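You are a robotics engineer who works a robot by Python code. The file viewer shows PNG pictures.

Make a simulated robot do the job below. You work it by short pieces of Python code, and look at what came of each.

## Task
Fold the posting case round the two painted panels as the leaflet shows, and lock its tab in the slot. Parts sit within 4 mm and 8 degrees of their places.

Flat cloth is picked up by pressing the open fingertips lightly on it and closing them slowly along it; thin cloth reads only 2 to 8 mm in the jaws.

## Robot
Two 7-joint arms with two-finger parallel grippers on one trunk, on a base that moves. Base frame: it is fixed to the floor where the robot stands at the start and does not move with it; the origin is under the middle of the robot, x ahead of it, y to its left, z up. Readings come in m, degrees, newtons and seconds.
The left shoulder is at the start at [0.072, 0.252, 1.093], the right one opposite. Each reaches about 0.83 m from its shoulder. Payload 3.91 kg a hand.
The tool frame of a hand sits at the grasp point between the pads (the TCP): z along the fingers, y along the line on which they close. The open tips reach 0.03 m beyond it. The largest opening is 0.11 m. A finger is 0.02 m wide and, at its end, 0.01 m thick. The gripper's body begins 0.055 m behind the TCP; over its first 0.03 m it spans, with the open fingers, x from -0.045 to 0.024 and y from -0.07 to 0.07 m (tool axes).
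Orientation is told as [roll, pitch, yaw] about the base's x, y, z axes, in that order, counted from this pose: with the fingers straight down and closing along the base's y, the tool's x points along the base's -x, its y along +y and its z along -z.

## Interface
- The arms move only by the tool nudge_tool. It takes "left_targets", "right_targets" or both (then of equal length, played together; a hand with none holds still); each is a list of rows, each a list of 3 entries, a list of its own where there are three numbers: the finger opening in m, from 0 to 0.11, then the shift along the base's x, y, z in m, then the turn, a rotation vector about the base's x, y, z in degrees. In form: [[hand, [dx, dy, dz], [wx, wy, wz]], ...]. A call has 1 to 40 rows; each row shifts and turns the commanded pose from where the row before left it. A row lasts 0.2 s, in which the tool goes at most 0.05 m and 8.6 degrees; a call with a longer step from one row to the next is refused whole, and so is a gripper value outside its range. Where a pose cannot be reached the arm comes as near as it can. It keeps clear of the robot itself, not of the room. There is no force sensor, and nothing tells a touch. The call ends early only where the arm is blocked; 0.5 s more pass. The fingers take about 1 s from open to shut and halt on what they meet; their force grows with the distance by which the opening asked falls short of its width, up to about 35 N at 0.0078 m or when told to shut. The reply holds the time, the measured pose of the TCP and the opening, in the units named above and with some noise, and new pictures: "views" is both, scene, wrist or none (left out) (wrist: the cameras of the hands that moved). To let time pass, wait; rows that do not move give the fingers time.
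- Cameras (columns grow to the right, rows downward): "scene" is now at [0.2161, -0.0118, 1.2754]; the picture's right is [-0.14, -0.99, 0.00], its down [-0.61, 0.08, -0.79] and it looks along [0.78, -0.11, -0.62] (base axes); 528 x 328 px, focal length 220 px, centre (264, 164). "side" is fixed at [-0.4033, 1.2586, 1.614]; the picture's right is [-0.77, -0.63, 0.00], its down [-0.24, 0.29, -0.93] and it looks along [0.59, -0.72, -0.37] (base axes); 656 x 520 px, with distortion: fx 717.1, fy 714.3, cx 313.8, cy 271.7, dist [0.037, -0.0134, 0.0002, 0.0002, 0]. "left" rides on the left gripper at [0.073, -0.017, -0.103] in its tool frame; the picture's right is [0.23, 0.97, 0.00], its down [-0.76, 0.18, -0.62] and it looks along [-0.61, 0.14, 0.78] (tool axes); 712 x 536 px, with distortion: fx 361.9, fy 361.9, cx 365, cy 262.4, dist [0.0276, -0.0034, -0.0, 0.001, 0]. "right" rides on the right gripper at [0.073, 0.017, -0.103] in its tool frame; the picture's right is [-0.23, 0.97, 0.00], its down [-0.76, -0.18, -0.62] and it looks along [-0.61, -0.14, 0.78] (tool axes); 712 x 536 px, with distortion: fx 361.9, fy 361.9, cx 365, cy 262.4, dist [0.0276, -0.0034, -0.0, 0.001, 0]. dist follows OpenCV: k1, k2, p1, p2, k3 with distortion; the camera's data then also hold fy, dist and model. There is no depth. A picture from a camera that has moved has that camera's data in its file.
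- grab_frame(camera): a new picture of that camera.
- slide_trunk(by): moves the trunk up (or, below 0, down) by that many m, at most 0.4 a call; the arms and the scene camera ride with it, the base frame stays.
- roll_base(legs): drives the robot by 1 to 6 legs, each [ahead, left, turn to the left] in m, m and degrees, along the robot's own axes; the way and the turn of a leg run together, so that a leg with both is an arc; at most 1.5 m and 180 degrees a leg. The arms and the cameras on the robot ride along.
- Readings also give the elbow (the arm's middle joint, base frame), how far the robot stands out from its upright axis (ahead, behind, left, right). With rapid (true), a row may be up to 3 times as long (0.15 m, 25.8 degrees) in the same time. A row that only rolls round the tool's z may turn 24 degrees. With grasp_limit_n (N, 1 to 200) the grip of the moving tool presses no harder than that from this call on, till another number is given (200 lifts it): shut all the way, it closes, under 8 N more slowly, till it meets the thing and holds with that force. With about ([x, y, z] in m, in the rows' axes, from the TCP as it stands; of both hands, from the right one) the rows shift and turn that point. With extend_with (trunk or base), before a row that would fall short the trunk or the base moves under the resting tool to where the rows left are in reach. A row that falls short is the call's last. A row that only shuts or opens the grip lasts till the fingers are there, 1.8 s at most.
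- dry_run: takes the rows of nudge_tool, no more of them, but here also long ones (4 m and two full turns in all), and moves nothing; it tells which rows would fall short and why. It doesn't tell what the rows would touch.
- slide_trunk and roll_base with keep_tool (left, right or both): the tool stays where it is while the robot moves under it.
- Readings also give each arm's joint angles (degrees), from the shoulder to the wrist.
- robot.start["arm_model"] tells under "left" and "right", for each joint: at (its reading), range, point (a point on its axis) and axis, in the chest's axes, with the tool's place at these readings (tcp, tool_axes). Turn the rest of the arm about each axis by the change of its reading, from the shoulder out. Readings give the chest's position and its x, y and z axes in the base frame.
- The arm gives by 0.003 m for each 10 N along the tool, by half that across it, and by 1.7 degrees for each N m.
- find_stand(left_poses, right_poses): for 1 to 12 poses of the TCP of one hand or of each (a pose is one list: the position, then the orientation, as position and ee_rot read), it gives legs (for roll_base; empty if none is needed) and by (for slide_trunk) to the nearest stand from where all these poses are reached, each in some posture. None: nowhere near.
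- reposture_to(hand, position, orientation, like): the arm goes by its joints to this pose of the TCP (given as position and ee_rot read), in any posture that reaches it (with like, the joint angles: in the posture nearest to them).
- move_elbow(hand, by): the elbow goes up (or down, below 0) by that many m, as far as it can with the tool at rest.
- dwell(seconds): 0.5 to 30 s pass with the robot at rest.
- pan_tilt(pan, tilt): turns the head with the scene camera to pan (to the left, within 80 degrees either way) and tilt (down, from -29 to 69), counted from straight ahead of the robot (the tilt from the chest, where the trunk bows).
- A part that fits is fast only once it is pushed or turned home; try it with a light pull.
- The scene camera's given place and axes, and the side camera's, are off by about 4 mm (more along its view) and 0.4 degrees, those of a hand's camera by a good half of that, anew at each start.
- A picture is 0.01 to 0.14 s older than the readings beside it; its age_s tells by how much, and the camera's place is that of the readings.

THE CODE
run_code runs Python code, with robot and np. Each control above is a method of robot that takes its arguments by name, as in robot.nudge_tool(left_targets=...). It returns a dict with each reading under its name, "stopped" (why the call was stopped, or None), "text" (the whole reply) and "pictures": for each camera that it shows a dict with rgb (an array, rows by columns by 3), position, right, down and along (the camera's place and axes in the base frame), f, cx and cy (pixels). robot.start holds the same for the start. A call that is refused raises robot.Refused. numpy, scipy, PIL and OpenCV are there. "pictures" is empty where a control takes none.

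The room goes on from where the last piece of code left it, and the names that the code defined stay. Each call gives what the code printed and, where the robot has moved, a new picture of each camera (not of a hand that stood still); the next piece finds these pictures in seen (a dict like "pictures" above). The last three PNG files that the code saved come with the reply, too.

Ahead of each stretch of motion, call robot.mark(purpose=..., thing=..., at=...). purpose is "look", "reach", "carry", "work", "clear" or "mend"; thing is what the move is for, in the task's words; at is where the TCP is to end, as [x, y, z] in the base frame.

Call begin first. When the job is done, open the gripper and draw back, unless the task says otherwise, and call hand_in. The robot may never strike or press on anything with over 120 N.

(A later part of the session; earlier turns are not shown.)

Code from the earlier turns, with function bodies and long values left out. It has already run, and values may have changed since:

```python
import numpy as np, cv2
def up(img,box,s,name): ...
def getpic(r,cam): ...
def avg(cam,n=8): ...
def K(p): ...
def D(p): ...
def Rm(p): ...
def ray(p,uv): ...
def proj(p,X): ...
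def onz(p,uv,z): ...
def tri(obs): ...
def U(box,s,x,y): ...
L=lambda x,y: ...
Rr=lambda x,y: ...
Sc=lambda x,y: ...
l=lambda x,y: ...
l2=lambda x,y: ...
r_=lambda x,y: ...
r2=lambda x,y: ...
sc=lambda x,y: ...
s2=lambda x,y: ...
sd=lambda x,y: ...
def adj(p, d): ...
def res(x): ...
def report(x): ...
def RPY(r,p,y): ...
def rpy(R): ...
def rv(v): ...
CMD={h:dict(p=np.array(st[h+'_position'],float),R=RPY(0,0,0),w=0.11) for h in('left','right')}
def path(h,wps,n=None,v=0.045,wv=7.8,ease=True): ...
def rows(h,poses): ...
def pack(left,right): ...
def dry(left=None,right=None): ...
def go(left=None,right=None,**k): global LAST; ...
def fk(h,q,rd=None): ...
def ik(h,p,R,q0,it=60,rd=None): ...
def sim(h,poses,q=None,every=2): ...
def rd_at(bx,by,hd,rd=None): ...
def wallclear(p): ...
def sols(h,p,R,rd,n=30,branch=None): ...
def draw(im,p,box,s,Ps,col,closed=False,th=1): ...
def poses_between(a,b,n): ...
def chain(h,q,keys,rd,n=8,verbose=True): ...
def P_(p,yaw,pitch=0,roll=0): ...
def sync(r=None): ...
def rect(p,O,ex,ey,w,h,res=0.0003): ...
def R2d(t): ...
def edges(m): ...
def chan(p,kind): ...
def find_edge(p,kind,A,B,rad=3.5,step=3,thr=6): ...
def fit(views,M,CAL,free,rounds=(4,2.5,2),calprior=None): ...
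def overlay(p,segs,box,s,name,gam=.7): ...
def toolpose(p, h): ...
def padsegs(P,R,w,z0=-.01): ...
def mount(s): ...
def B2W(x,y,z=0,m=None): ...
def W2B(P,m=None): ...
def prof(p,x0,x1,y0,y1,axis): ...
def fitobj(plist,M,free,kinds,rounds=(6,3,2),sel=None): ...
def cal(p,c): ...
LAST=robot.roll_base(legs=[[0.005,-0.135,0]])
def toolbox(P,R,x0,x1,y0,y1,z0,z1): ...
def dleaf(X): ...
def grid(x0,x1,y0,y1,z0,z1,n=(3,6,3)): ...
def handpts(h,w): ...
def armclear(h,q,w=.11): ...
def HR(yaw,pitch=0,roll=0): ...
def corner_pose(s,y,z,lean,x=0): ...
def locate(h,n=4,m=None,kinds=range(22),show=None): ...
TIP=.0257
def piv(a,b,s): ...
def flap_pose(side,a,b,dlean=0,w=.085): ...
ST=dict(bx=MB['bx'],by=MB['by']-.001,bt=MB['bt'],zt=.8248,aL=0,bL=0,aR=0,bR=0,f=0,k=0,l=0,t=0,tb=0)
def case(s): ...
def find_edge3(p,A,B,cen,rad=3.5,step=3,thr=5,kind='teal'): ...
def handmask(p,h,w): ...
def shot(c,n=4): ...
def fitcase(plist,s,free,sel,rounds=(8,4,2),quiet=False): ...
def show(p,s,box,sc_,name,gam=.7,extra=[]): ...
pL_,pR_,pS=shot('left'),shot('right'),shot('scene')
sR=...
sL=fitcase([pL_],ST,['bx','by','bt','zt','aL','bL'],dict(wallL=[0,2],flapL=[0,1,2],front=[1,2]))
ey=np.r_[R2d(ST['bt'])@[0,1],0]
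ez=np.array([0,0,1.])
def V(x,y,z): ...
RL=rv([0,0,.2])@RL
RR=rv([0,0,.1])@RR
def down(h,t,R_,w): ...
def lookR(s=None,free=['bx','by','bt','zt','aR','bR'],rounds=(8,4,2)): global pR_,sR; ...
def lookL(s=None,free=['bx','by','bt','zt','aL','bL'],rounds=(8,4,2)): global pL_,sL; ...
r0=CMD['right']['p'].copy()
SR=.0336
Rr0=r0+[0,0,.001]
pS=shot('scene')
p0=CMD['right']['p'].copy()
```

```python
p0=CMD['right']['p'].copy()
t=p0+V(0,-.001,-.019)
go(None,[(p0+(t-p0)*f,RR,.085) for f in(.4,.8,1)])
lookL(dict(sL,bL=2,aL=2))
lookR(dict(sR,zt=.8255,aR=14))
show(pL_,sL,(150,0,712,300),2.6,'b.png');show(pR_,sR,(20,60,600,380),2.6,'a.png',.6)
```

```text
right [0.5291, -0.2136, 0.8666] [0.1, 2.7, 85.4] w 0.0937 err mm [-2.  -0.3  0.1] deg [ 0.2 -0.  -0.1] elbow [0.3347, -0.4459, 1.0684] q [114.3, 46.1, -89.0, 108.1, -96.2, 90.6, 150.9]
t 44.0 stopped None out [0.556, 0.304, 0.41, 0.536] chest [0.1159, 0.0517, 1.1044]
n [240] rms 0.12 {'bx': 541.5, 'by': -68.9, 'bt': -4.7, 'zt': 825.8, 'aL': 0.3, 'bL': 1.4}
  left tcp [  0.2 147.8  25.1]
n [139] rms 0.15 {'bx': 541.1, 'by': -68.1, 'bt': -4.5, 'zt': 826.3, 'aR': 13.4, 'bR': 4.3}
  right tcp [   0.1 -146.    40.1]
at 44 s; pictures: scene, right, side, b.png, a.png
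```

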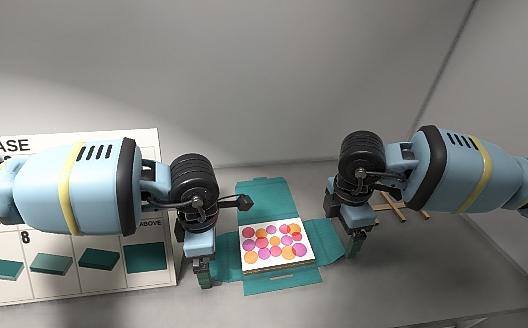

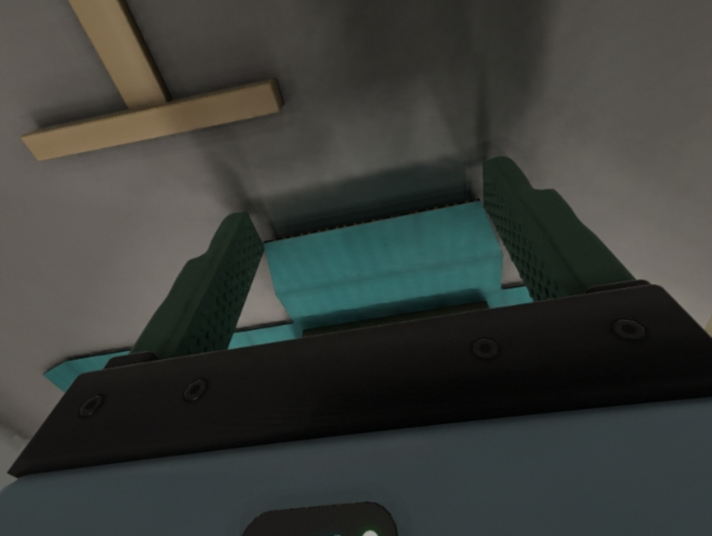

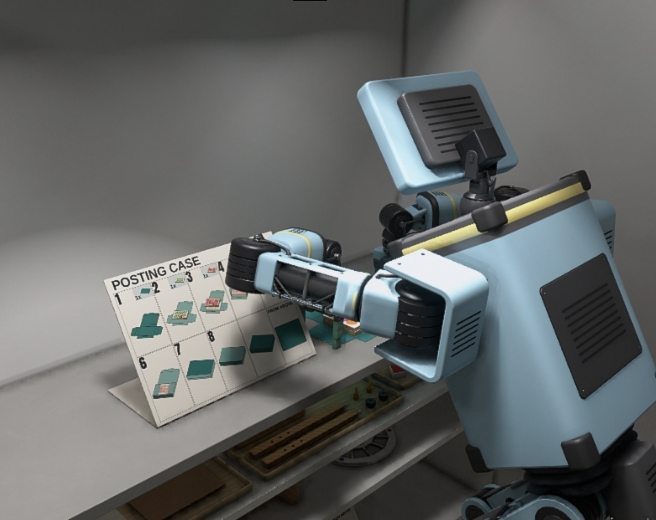

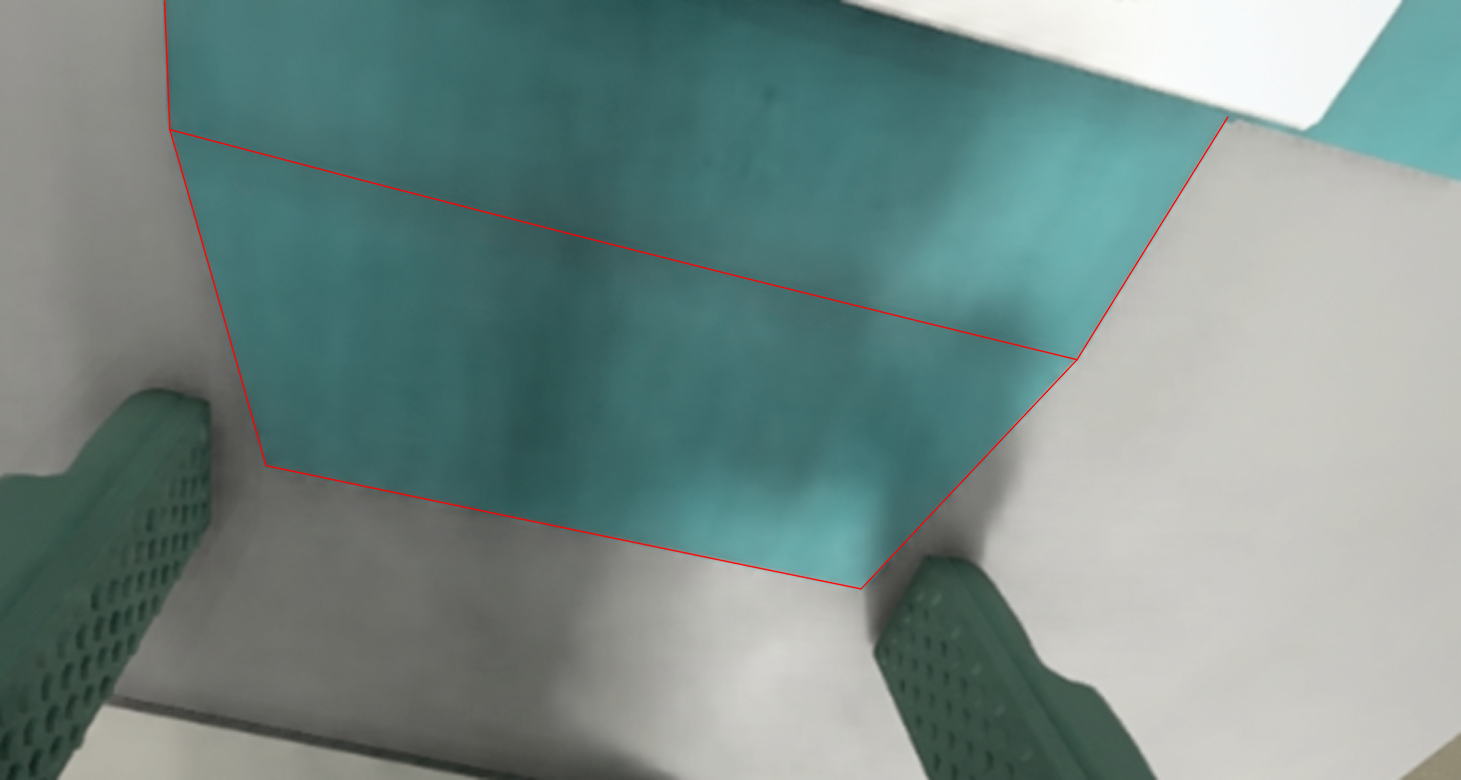

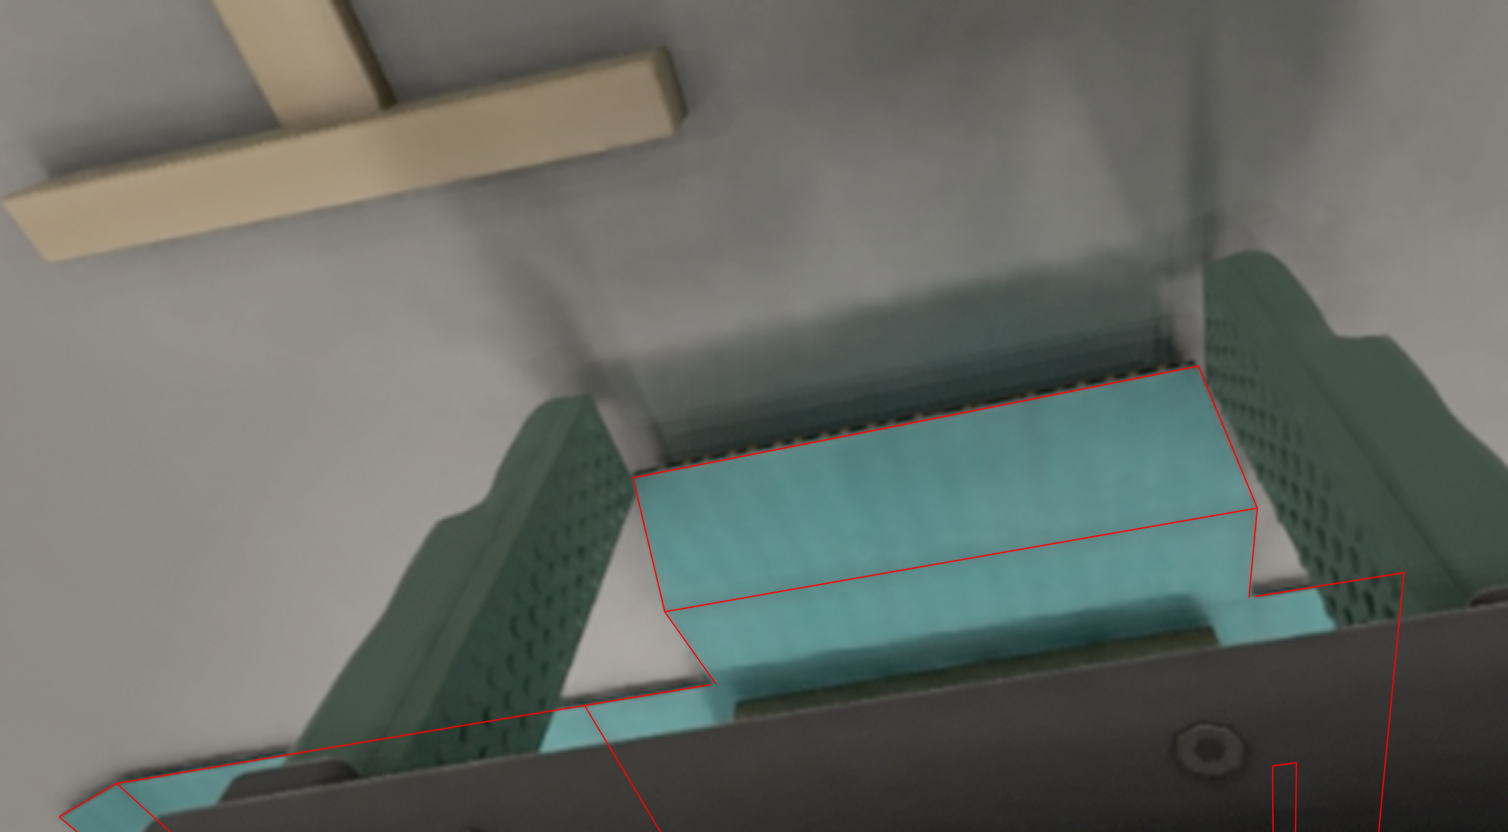

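```python
l0=CMD['left']['p'].copy()
go([(l0,RL,.085)],None,grasp_limit_n=5)
lookL(sL)
SL=float(W2B(pL_['tcp'][0],sL)[1]-.0087-.1056);print(SL)
L0=l0+[0,0,.001]
go([flap_pose('left',a,b) for a,b in[(3,0),(8,0),(13,2)]],None)
lookL(dict(sL,aL=13,bL=4),rounds=(12,6,2));lookR(sR)
show(pL_,sL,(150,0,712,300),2.6,'b.png')
```

```text
left [0.554, 0.0778, 0.8508] [-0.1, -2.9, 85.6] w 0.0948 err mm [ 0.7 -2.1  1.1] deg [ 0.  -0.1  0.3] elbow [0.4893, 0.3606, 1.1185] q [125.6, 20.8, -106.0, 99.0, -87.7, 78.2, -11.5]
t 45.1 stopped None out [0.555, 0.304, 0.41, 0.536] chest [0.1159, 0.0516, 1.1044]
n [216] rms 0.12 {'bx': 541.7, 'by': -68.9, 'bt': -4.7, 'zt': 825.8, 'aL': 0.3, 'bL': 1.4}
  left tcp [ -0.1 147.8  24.7]
0.03345475222873237
left [0.5535, 0.0761, 0.8654] [0.0, -3.1, 85.6] w 0.0945 err mm [ 0.4 -2.  -0.3] deg [ 0.2 -0.   0.3] elbow [0.4864, 0.3593, 1.1229] q [126.8, 20.7, -104.9, 99.2, -86.4, 79.6, -11.5]
t 46.1 stopped None out [0.555, 0.304, 0.409, 0.536] chest [0.1159, 0.0516, 1.1044]
n [213] rms 0.15 {'bx': 541.8, 'by': -70.1, 'bt': -4.7, 'zt': 825.8, 'aL': 12.4, 'bL': 4.3}
  left tcp [ -0.1 146.2  39.5]
n [140] rms 0.14 {'bx': 541.2, 'by': -68.3, 'bt': -4.5, 'zt': 824.4, 'aR': 14.8, 'bR': 4.3}
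  right tcp [   0.1 -145.7   41.8]
at 46 s; pictures: scene, left, side, b.png
```

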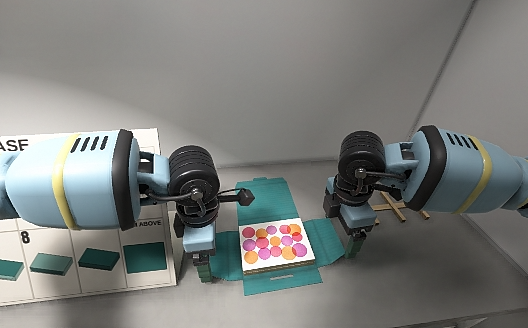

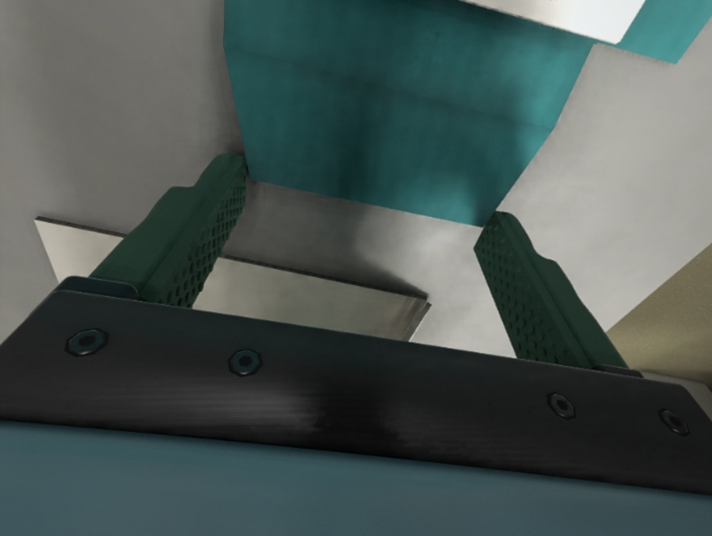

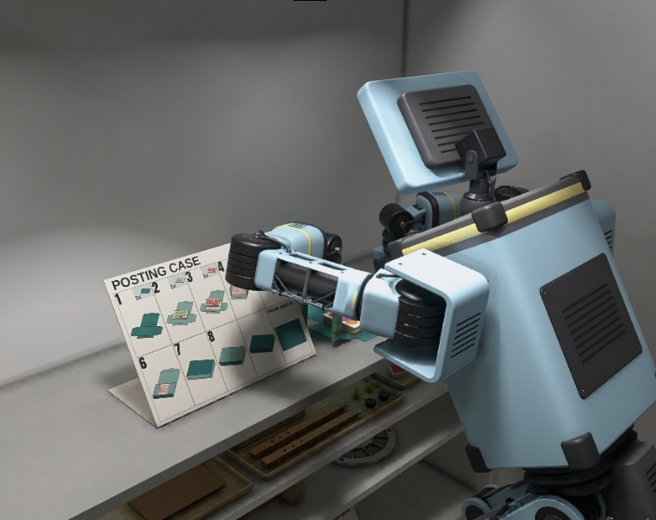

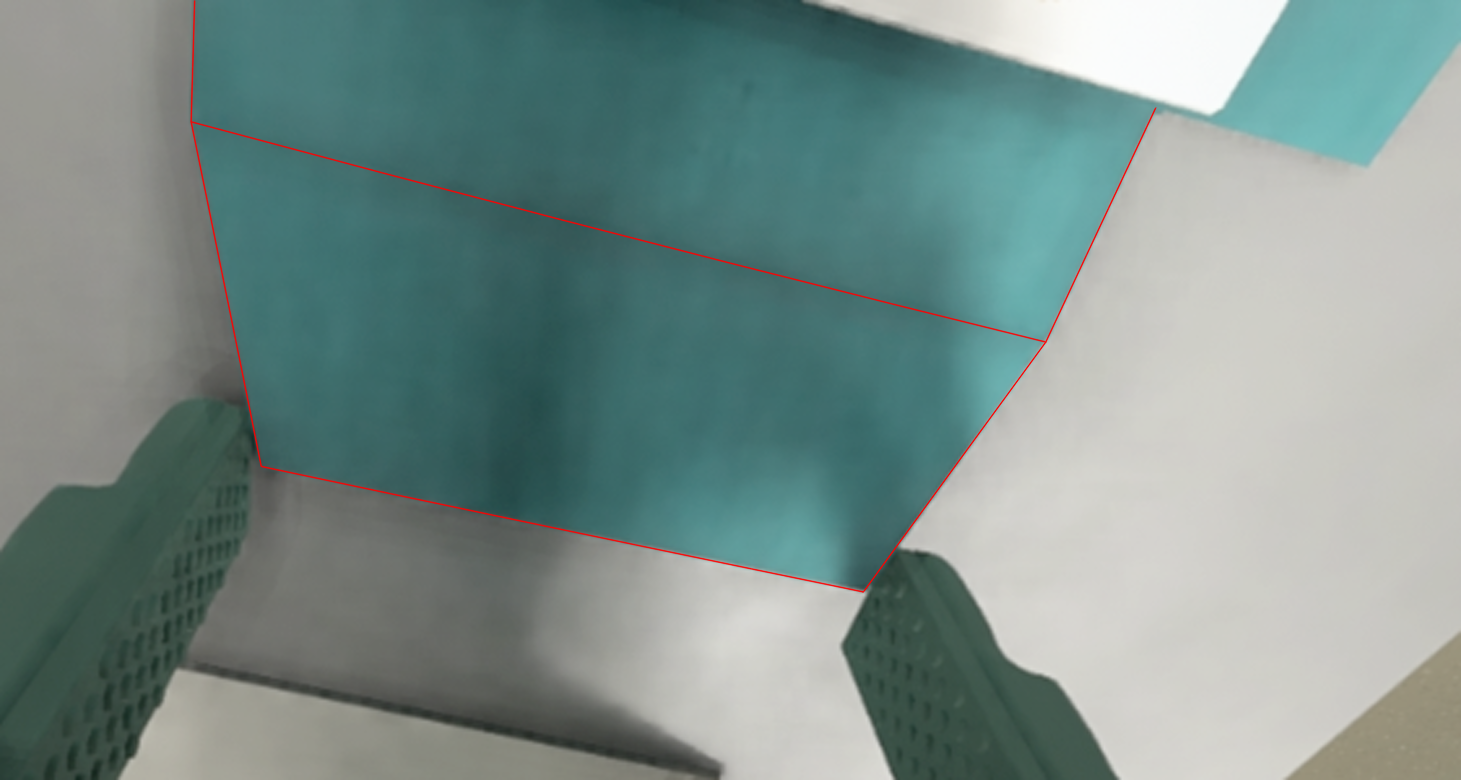

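```python
def rebase(side,a,b):
    global L0,Rr0
    s,sg=(SL,1) if side=='left' else (SR,-1)
    d=piv(a,b,s)-piv(0,0,s);p=CMD[side]['p']-ey*sg*d[0]-ez*d[1]
    if side=='left':L0=p
    else:Rr0=p
rebase('left',12.4,4.3);rebase('right',14.8,4.3)
ab=[(18,7),(24,10),(31,12),(38,13),(45,14),(48,14)]
robot.mark(purpose='work',thing='side walls of the posting case',at=list(flap_pose('right',92,14)[0]))
go([flap_pose('left',a,b) for a,b in ab],[flap_pose('right',a,b) for a,b in ab])
selR=dict(wallR=[0,2],flapR=[0,1,2],lid=[2],back=[2],tuck=[1,2],front=[0])
lookL(dict(sL,aL=48,bL=14),rounds=(14,6,2));lookR(dict(sR,aR=48,bR=14),rounds=(14,6,2))
show(pL_,sL,(150,0,712,300),2.6,'b.png');show(pR_,sR,(20,60,600,380),2.6,'a.png',.6)
pS=shot('scene');show(pS,dict(sR,aL=sL['aL'],bL=sL['bL']),(200,165,370,300),8,'c.png')
```

```text
left [0.5497, 0.0526, 0.9007] [0.0, -3.2, 85.6] w 0.0936 err mm [-1.4 -0.6  0.3] deg [ 0.3 -0.   0.3] elbow [0.4895, 0.3381, 1.1381] q [129.8, 17.3, -101.7, 96.9, -82.6, 83.2, -10.7]
right [0.5313, -0.1884, 0.901] [0.0, 2.9, 85.3] w 0.0932 err mm [-1.7  0.6  2.1] deg [-0.  -0.1 -0.2] elbow [0.3518, -0.4317, 1.0851] q [118.9, 42.7, -88.4, 108.1, -92.1, 93.5, 154.3]
t 47.8 stopped None out [0.554, 0.305, 0.387, 0.52] chest [0.1156, 0.0514, 1.1019]
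n [237] rms 0.27 {'bx': 541.3, 'by': -69.1, 'bt': -4.7, 'zt': 825.2, 'aL': 51.7, 'bL': 13.1}
  left tcp [ -0.  120.9  75.4]
n [127] rms 0.13 {'bx': 532.1, 'by': -71.7, 'bt': -4.4, 'zt': 831.8, 'aR': 56.3, 'bR': 0.4}
  right tcp [   8.8 -117.3   68.2]
at 48 s; pictures: scene, right, left, side, b.png, a.png, c.png
```

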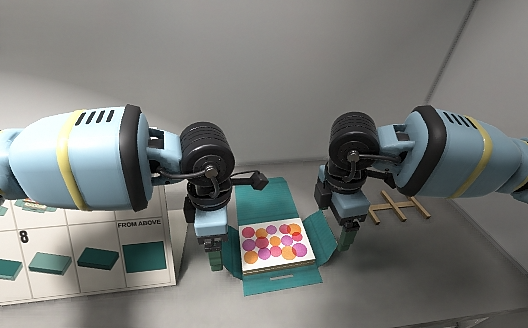

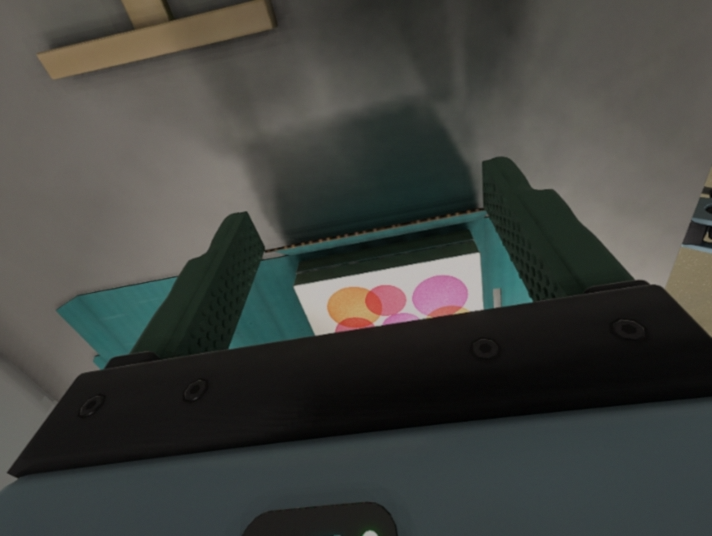

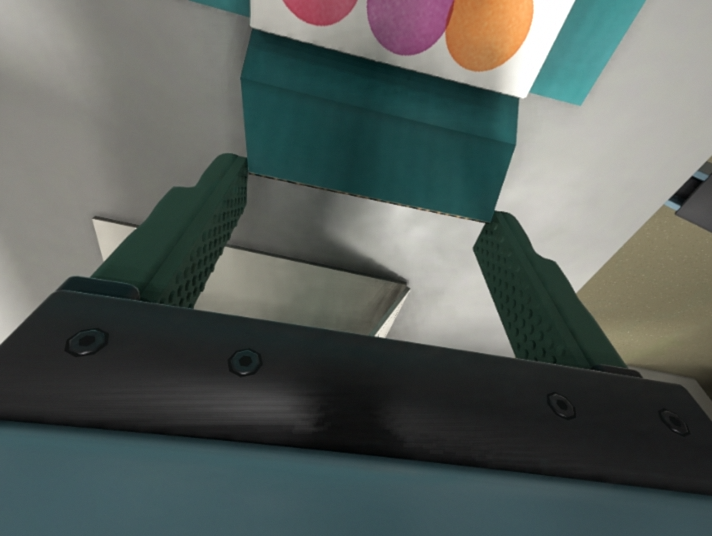

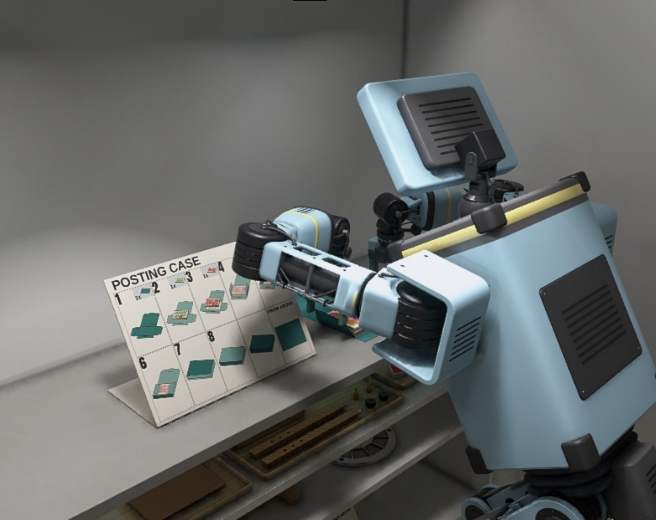

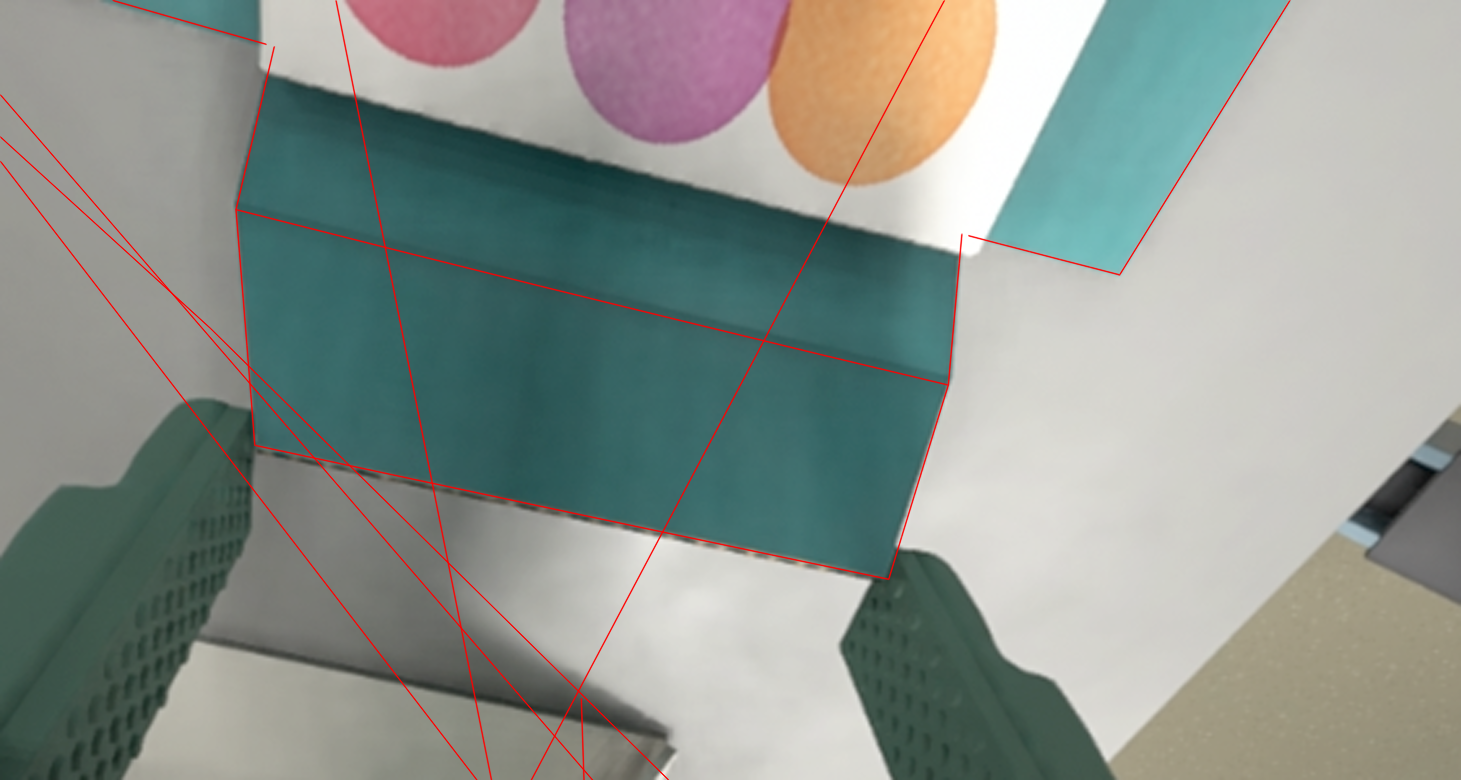

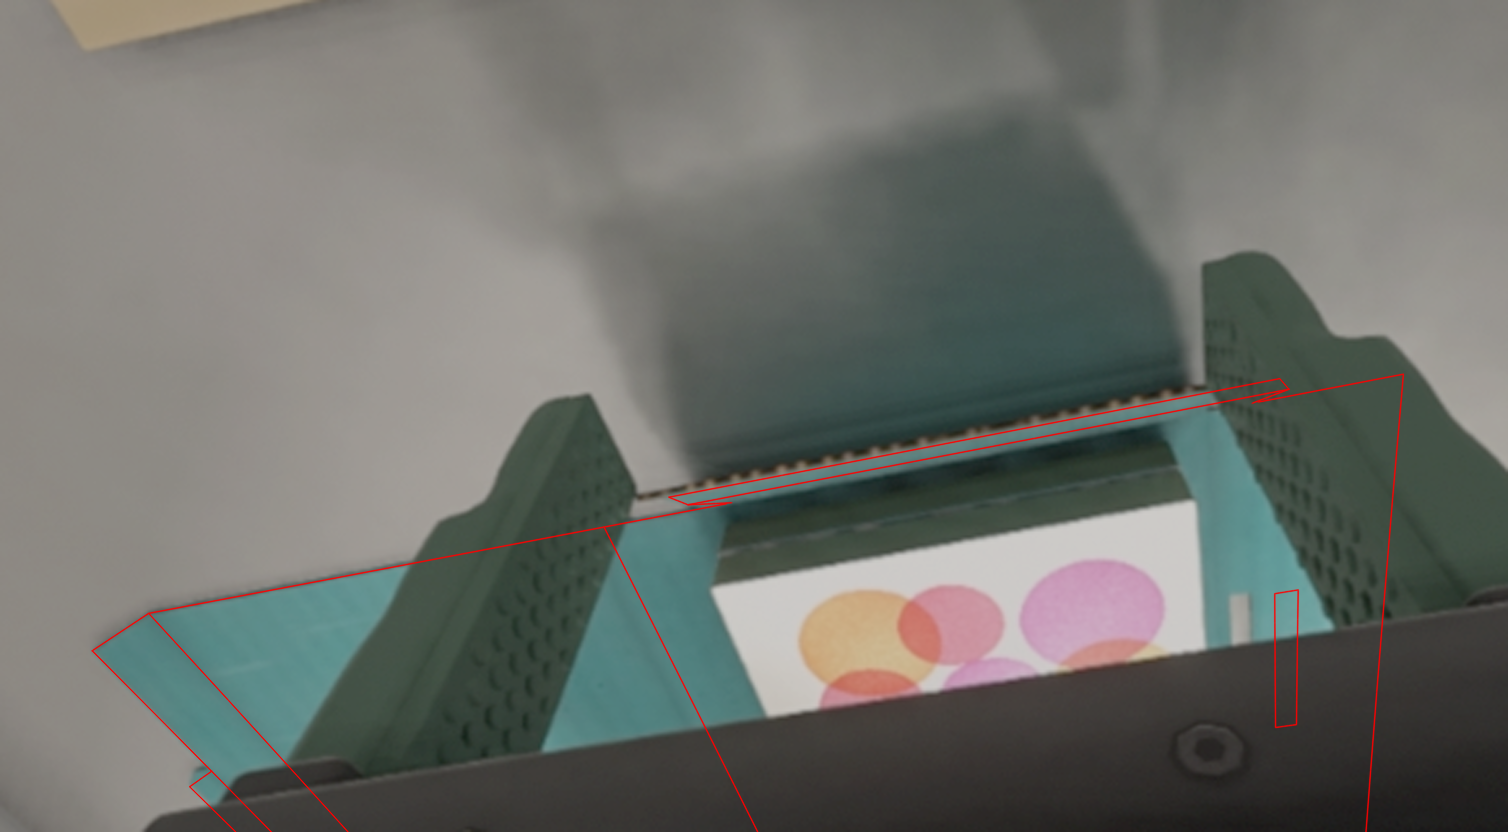

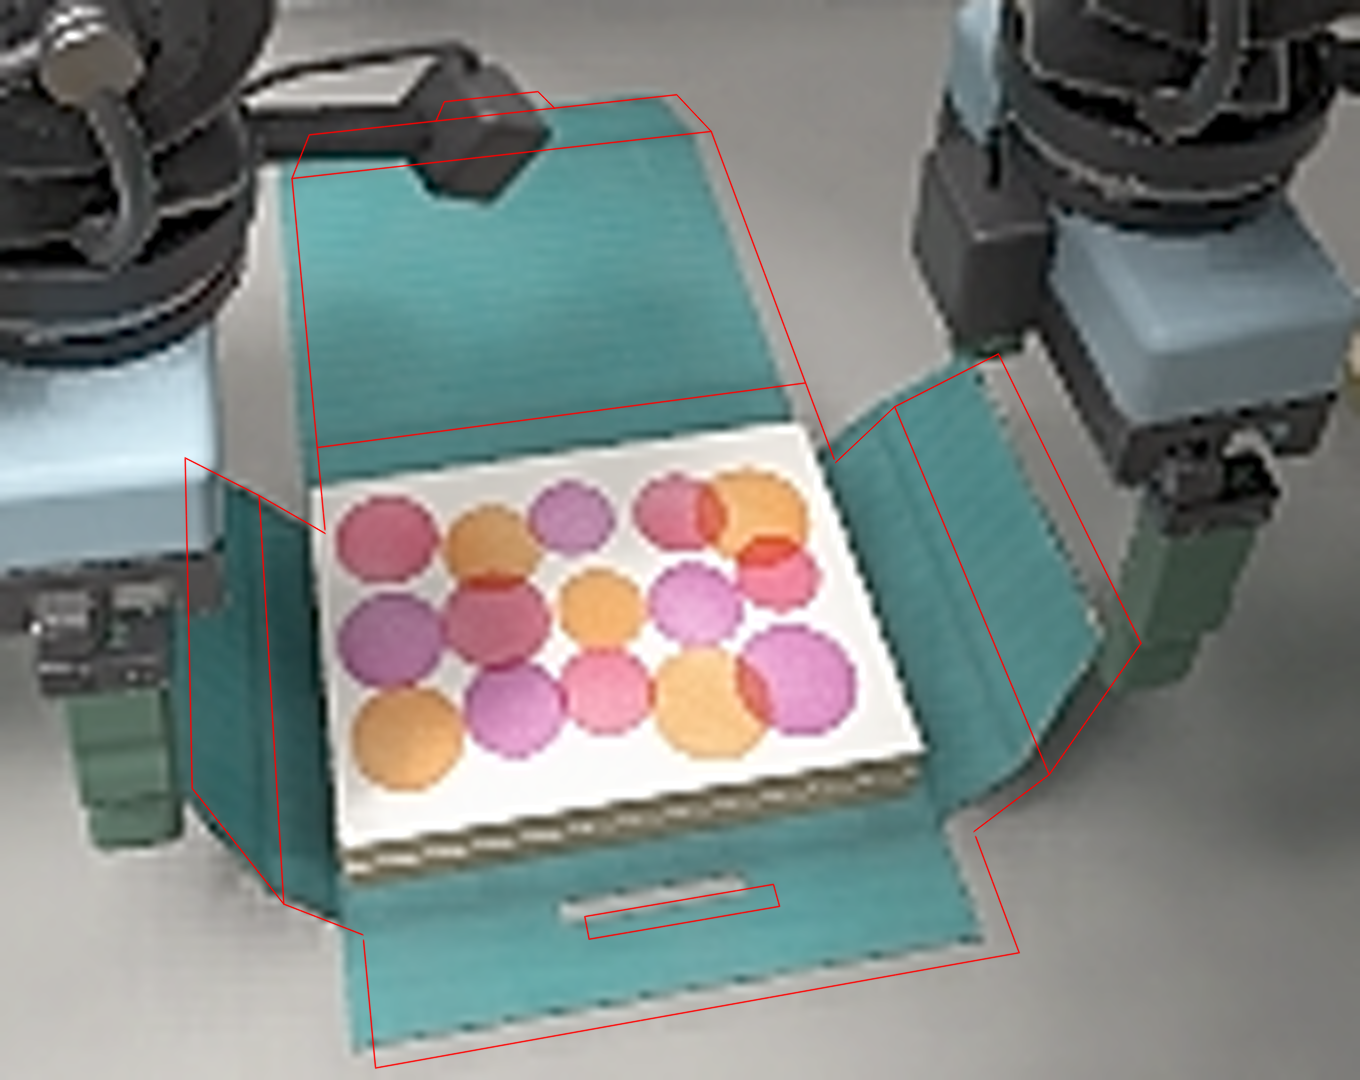

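```python
from scipy.spatial import cKDTree
def densehand(h,w):
    s=1 if h=='right' else -1
    cyl=np.array([[.04*np.cos(a),.04*np.sin(a),z] for a in np.linspace(0,6.28,24) for z in np.linspace(-.105,-.23,12)])
    cam=grid(-.03,.024,-.022,.022,-.028,.012,(6,6,6))@rv([0,0,13*s]).T+[.075,.017*s,-.103]
    fing=np.vstack([grid(-.01,.01,k*w/2,k*(w/2+.012),0,.026,(3,2,4)) for k in(1,-1)]+[grid(-.011,.011,k*w/2,k*(w/2+.017),-.055,0,(3,3,7)) for k in(1,-1)])
    return np.vstack([grid(-.024,.024,-.07,.07,-.055,-.105,(6,15,6)),grid(-.046,-.02,-.025,.025,-.055,-.105,(4,6,6)),cyl,cam,fing])
def gap(a,b): return cKDTree(densehand('left',a[2])@a[1].T+a[0]).query(densehand('right',b[2])@b[1].T+b[0])[0].min()
rebase('left',51,13);rebase('right',50.5,13)
seq=[(56,14,-1,-.5),(63,14,-2.5,-1),(70,14,-4.5,-2),(77,14,-6.5,-3),(84,15,-8.5,-4),(89,16,-10,-5),(91,17,-11,-5)]
pl=[flap_pose('left',a,b,d) for a,b,d,e in seq];pr=[flap_pose('right',a,b,e) for a,b,d,e in seq]
print([round(gap(a,b),3) for a,b in zip(pl,pr)])
q=LAST['left_joint angles']
for p,R,w in pl:
    q,e=ik('left',p,R,q)
print(q,armclear('left',q));sim('right',pr,every=9)
for a,b,d,e in[(94,45,-18,-9),(95,70,-22,-12),(95,85,-24,-13)]:print(gap(flap_pose('left',a,b,d),flap_pose('right',a,b,e)))
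go(pl,pr)
ST.update(bx=.5414,by=-.069,bt=np.radians(-4.65),zt=.8252)
lookL(dict(ST,aL=91,bL=17),rounds=(14,6,2))
show(pL_,sL,(150,0,712,300),2.6,'b.png')
pS=shot('scene');show(pS,dict(sL,aR=91,bR=17),(200,165,370,300),8,'c.png')
```

```text
[np.float64(0.076), np.float64(0.067), np.float64(0.059), np.float64(0.051), np.float64(0.041), np.float64(0.035), np.float64(0.032)]
[127.0337  18.0103 -97.789   96.8993 -82.7829  75.606  -11.1294] (np.float64(0.062), np.float64(0.043), np.float64(0.115))
0 [ 0.533 -0.184  0.902] [119.  42. -88. 107. -92.  93. 154.] e0.0001 elbow [ 0.354 -0.426  1.086]
6 [ 0.536 -0.148  0.906] [118.  39. -86. 107. -90.  91. 157.] e0.0000 elbow [ 0.367 -0.412  1.083]
0.02518928218780666
0.02738903369558611
0.032560165632190156
left [0.5475, 0.0131, 0.9055] [0.1, 8.1, 85.3] w 0.0862 err mm [-0.5 -2.  -0.8] deg [ 0.1  0.1 -0. ] elbow [0.4872, 0.3405, 1.1263] q [126.5, 17.5, -98.2, 96.3, -82.9, 75.2, -11.3]
right [0.5345, -0.1466, 0.9066] [0.0, -2.0, 85.2] w 0.0846 err mm [-1.9  1.1  0.3] deg [-0.1 -0.1 -0.3] elbow [0.3658, -0.4128, 1.0852] q [117.4, 38.8, -86.4, 107.1, -90.7, 90.7, 157.4]
t 49.6 stopped None out [0.549, 0.304, 0.386, 0.501] chest [0.115, 0.0527, 1.1073]
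n [126] rms 0.10 {'bx': 539.6, 'by': -66.9, 'bt': -4.8, 'zt': 826.9, 'aL': 92.4, 'bL': 17.8}
  left tcp [ 0.5 80.7 78.8]
at 50 s; pictures: scene, right, left, side, b.png, c.png
```

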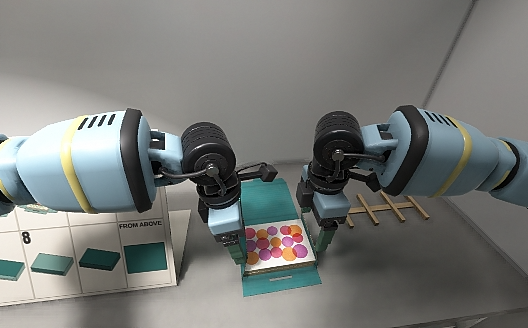

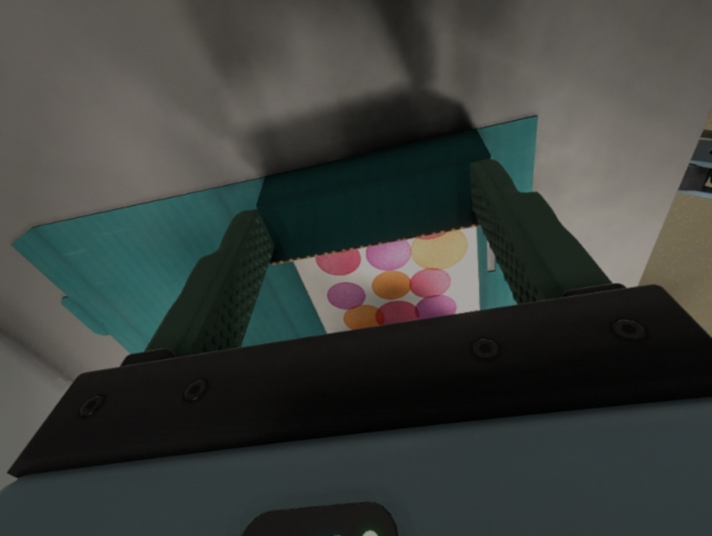

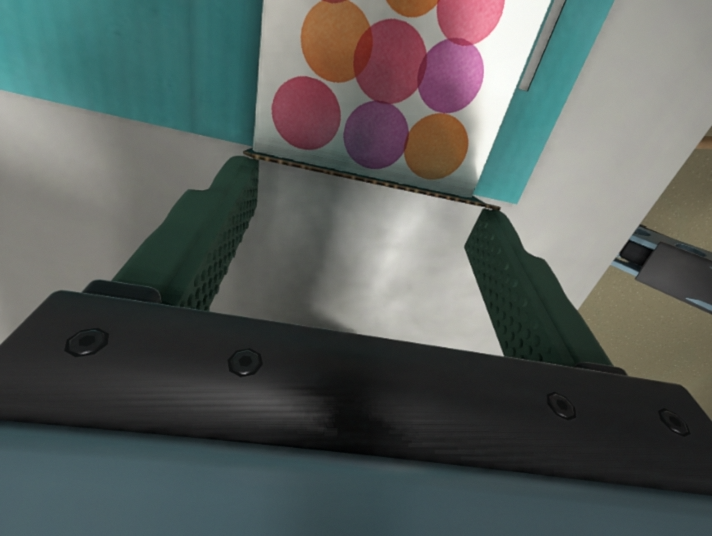

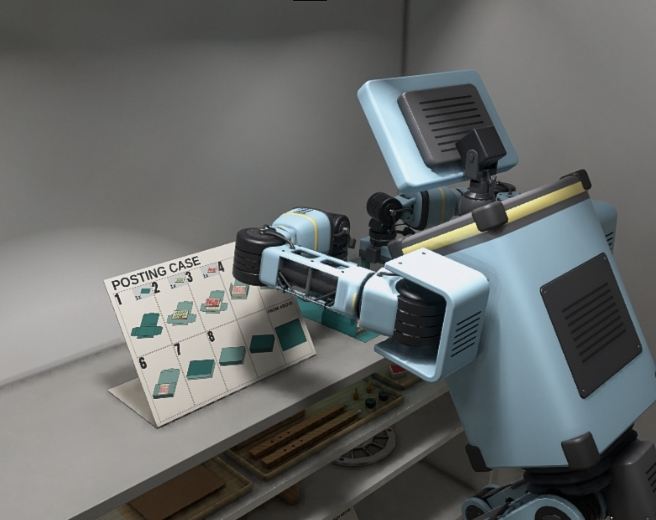

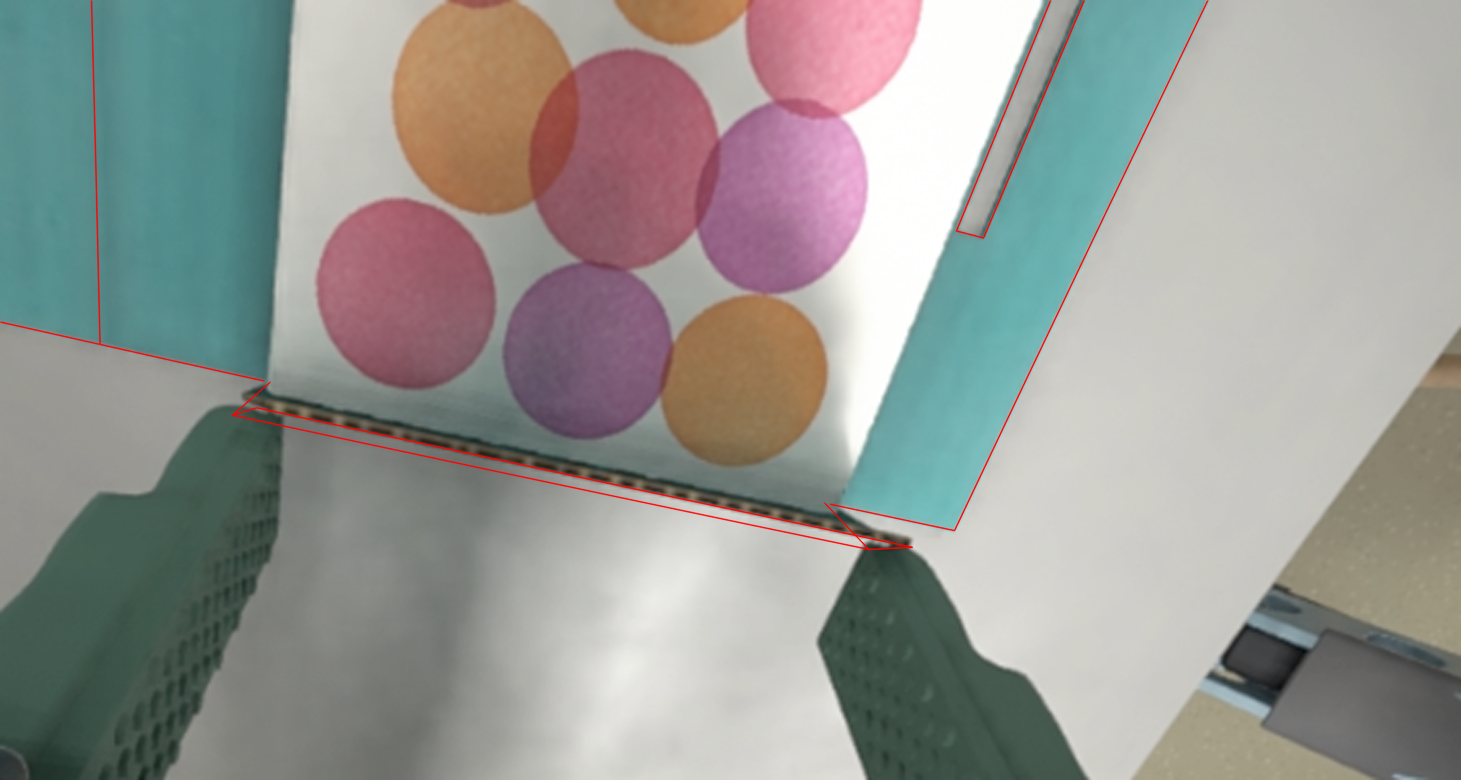

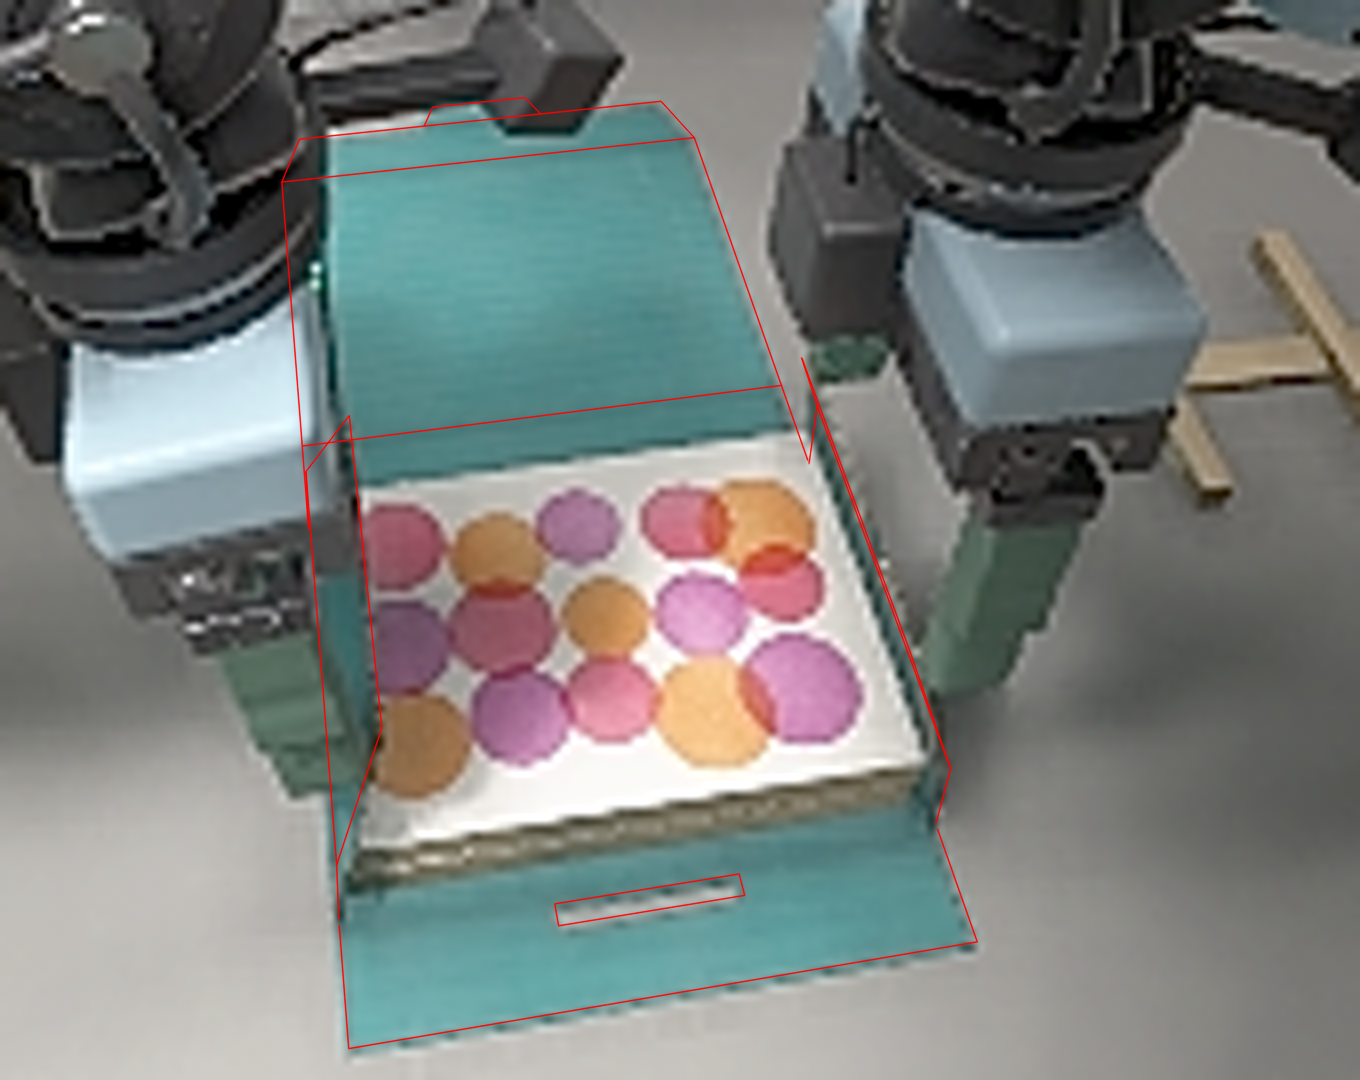

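```python
ST.update(by=-.0682,bx=.5412)
def C2W(x,y,z): return B2W(x,y,z,ST)
def push_pose(side,phi,lean,s_in,w,press=0,a=97):
    sg=1 if side=='left' else -1;ph=np.radians(phi);la=np.radians(lean)
    cr=np.array([.0776+.028*np.cos(np.radians(a)),.028*np.sin(np.radians(a))]);u=np.array([np.cos(ph),np.sin(ph)]);n=np.array([u[1],-u[0]])
    e=np.array([np.cos(la),-np.sin(la)])*.02
    c=cr+u*s_in+n*(.0013-press+max(0,-(e@n)))
    R=HR(90,0,-sg*lean);return (C2W(0,sg*c[0],c[1])-R@[.01*sg,0,TIP]+OFF[side],R,w)
OFF={'left':np.array([.0005,.0013,.0003]),'right':np.array([.0015,-.0005,-.001])}
seq=[(112,10,4,.030,.08,0),(124,13,6,.031,.074,0),(137,16,8,.033,.07,0),(150,19,10,.035,.07,0),(163,21,11,.037,.07,0),(175,22,12,.038,.07,0),(183,22,12,.038,.07,.0005),(186,22,12,.038,.07,.001)]
pl=[push_pose('left',p,l,s,w,pz) for p,l,r_,s,w,pz in seq];pr=[push_pose('right',p,r_,s,w,pz) for p,l,r_,s,w,pz in seq]
print('now',W2B(CMD['left']['p'],ST),W2B(CMD['right']['p'],ST))
q=LAST['left_joint angles']
for a,b in zip(pl,pr):
    q,e=ik('left',a[0],a[1],q);print(W2B(a[0],ST),W2B(b[0],ST),round(gap(a,b),3),armclear('left',q,.07))
```

```text
now [0.     0.0836 0.0811] [ 0.0016 -0.0797  0.0811]
[0.0004 0.0798 0.08  ] [ 0.0015 -0.0763  0.08  ] 0.032 (np.float64(0.062), np.float64(0.042), np.float64(0.115))
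[0.0004 0.0748 0.0773] [ 0.0015 -0.0709  0.0777] 0.031 (np.float64(0.061), np.float64(0.04), np.float64(0.113))
[0.0004 0.069  0.0735] [ 0.0015 -0.0648  0.0743] 0.029 (np.float64(0.061), np.float64(0.037), np.float64(0.11))
[0.0004 0.0637 0.0678] [ 0.0015 -0.0592  0.069 ] 0.029 (np.float64(0.061), np.float64(0.033), np.float64(0.106))
[0.0004 0.0595 0.0619] [ 0.0015 -0.0543  0.0622] 0.027 (np.float64(0.062), np.float64(0.029), np.float64(0.103))
[0.0004 0.0572 0.0586] [ 0.0015 -0.0522  0.0569] 0.028 (np.float64(0.062), np.float64(0.027), np.float64(0.101))
[0.0004 0.056  0.0554] [ 0.0015 -0.0514  0.0538] 0.026 (np.float64(0.064), np.float64(0.025), np.float64(0.1))
[0.0004 0.0556 0.0538] [ 0.0015 -0.0512  0.0523] 0.026 (np.float64(0.063), np.float64(0.025), np.float64(0.1))
at 50 s; pictures: none, as the robot has not moved
```

```python
robot.mark(purpose='work',thing='side flaps of the posting case',at=list(pr[-1][0]))
go(pl,pr)
pL_,pR_,pS=shot('left'),shot('right'),shot('scene')
s=dict(ST,aL=97,aR=97,bL=88,bR=88)
show(pL_,s,(100,0,712,330),2.4,'b.png');show(pR_,s,(20,60,640,380),2.4,'a.png',.6);show(pS,s,(200,165,370,300),8,'c.png')
```

```text
left [0.5456, -0.0151, 0.8811] [0.1, 21.9, 85.4] w 0.0706 err mm [-0.5 -2.3  2.1] deg [0.1 0.1 0. ] elbow [0.4875, 0.3591, 1.0877] q [119.2, 20.2, -95.7, 97.6, -86.8, 62.8, -12.8]
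right [0.5361, -0.1196, 0.8779] [-0.2, -12.0, 85.2] w 0.0698 err mm [-2.5 -0.2  0.4] deg [-0.  -0.2 -0.2] elbow [0.3603, -0.4126, 1.0603] q [111.3, 39.4, -84.3, 107.0, -91.6, 81.0, 156.0]
t 51.7 stopped None out [0.547, 0.304, 0.4, 0.506] chest [0.1147, 0.0526, 1.1073]
at 52 s; pictures: scene, right, left, side, b.png, a.png, c.png
```

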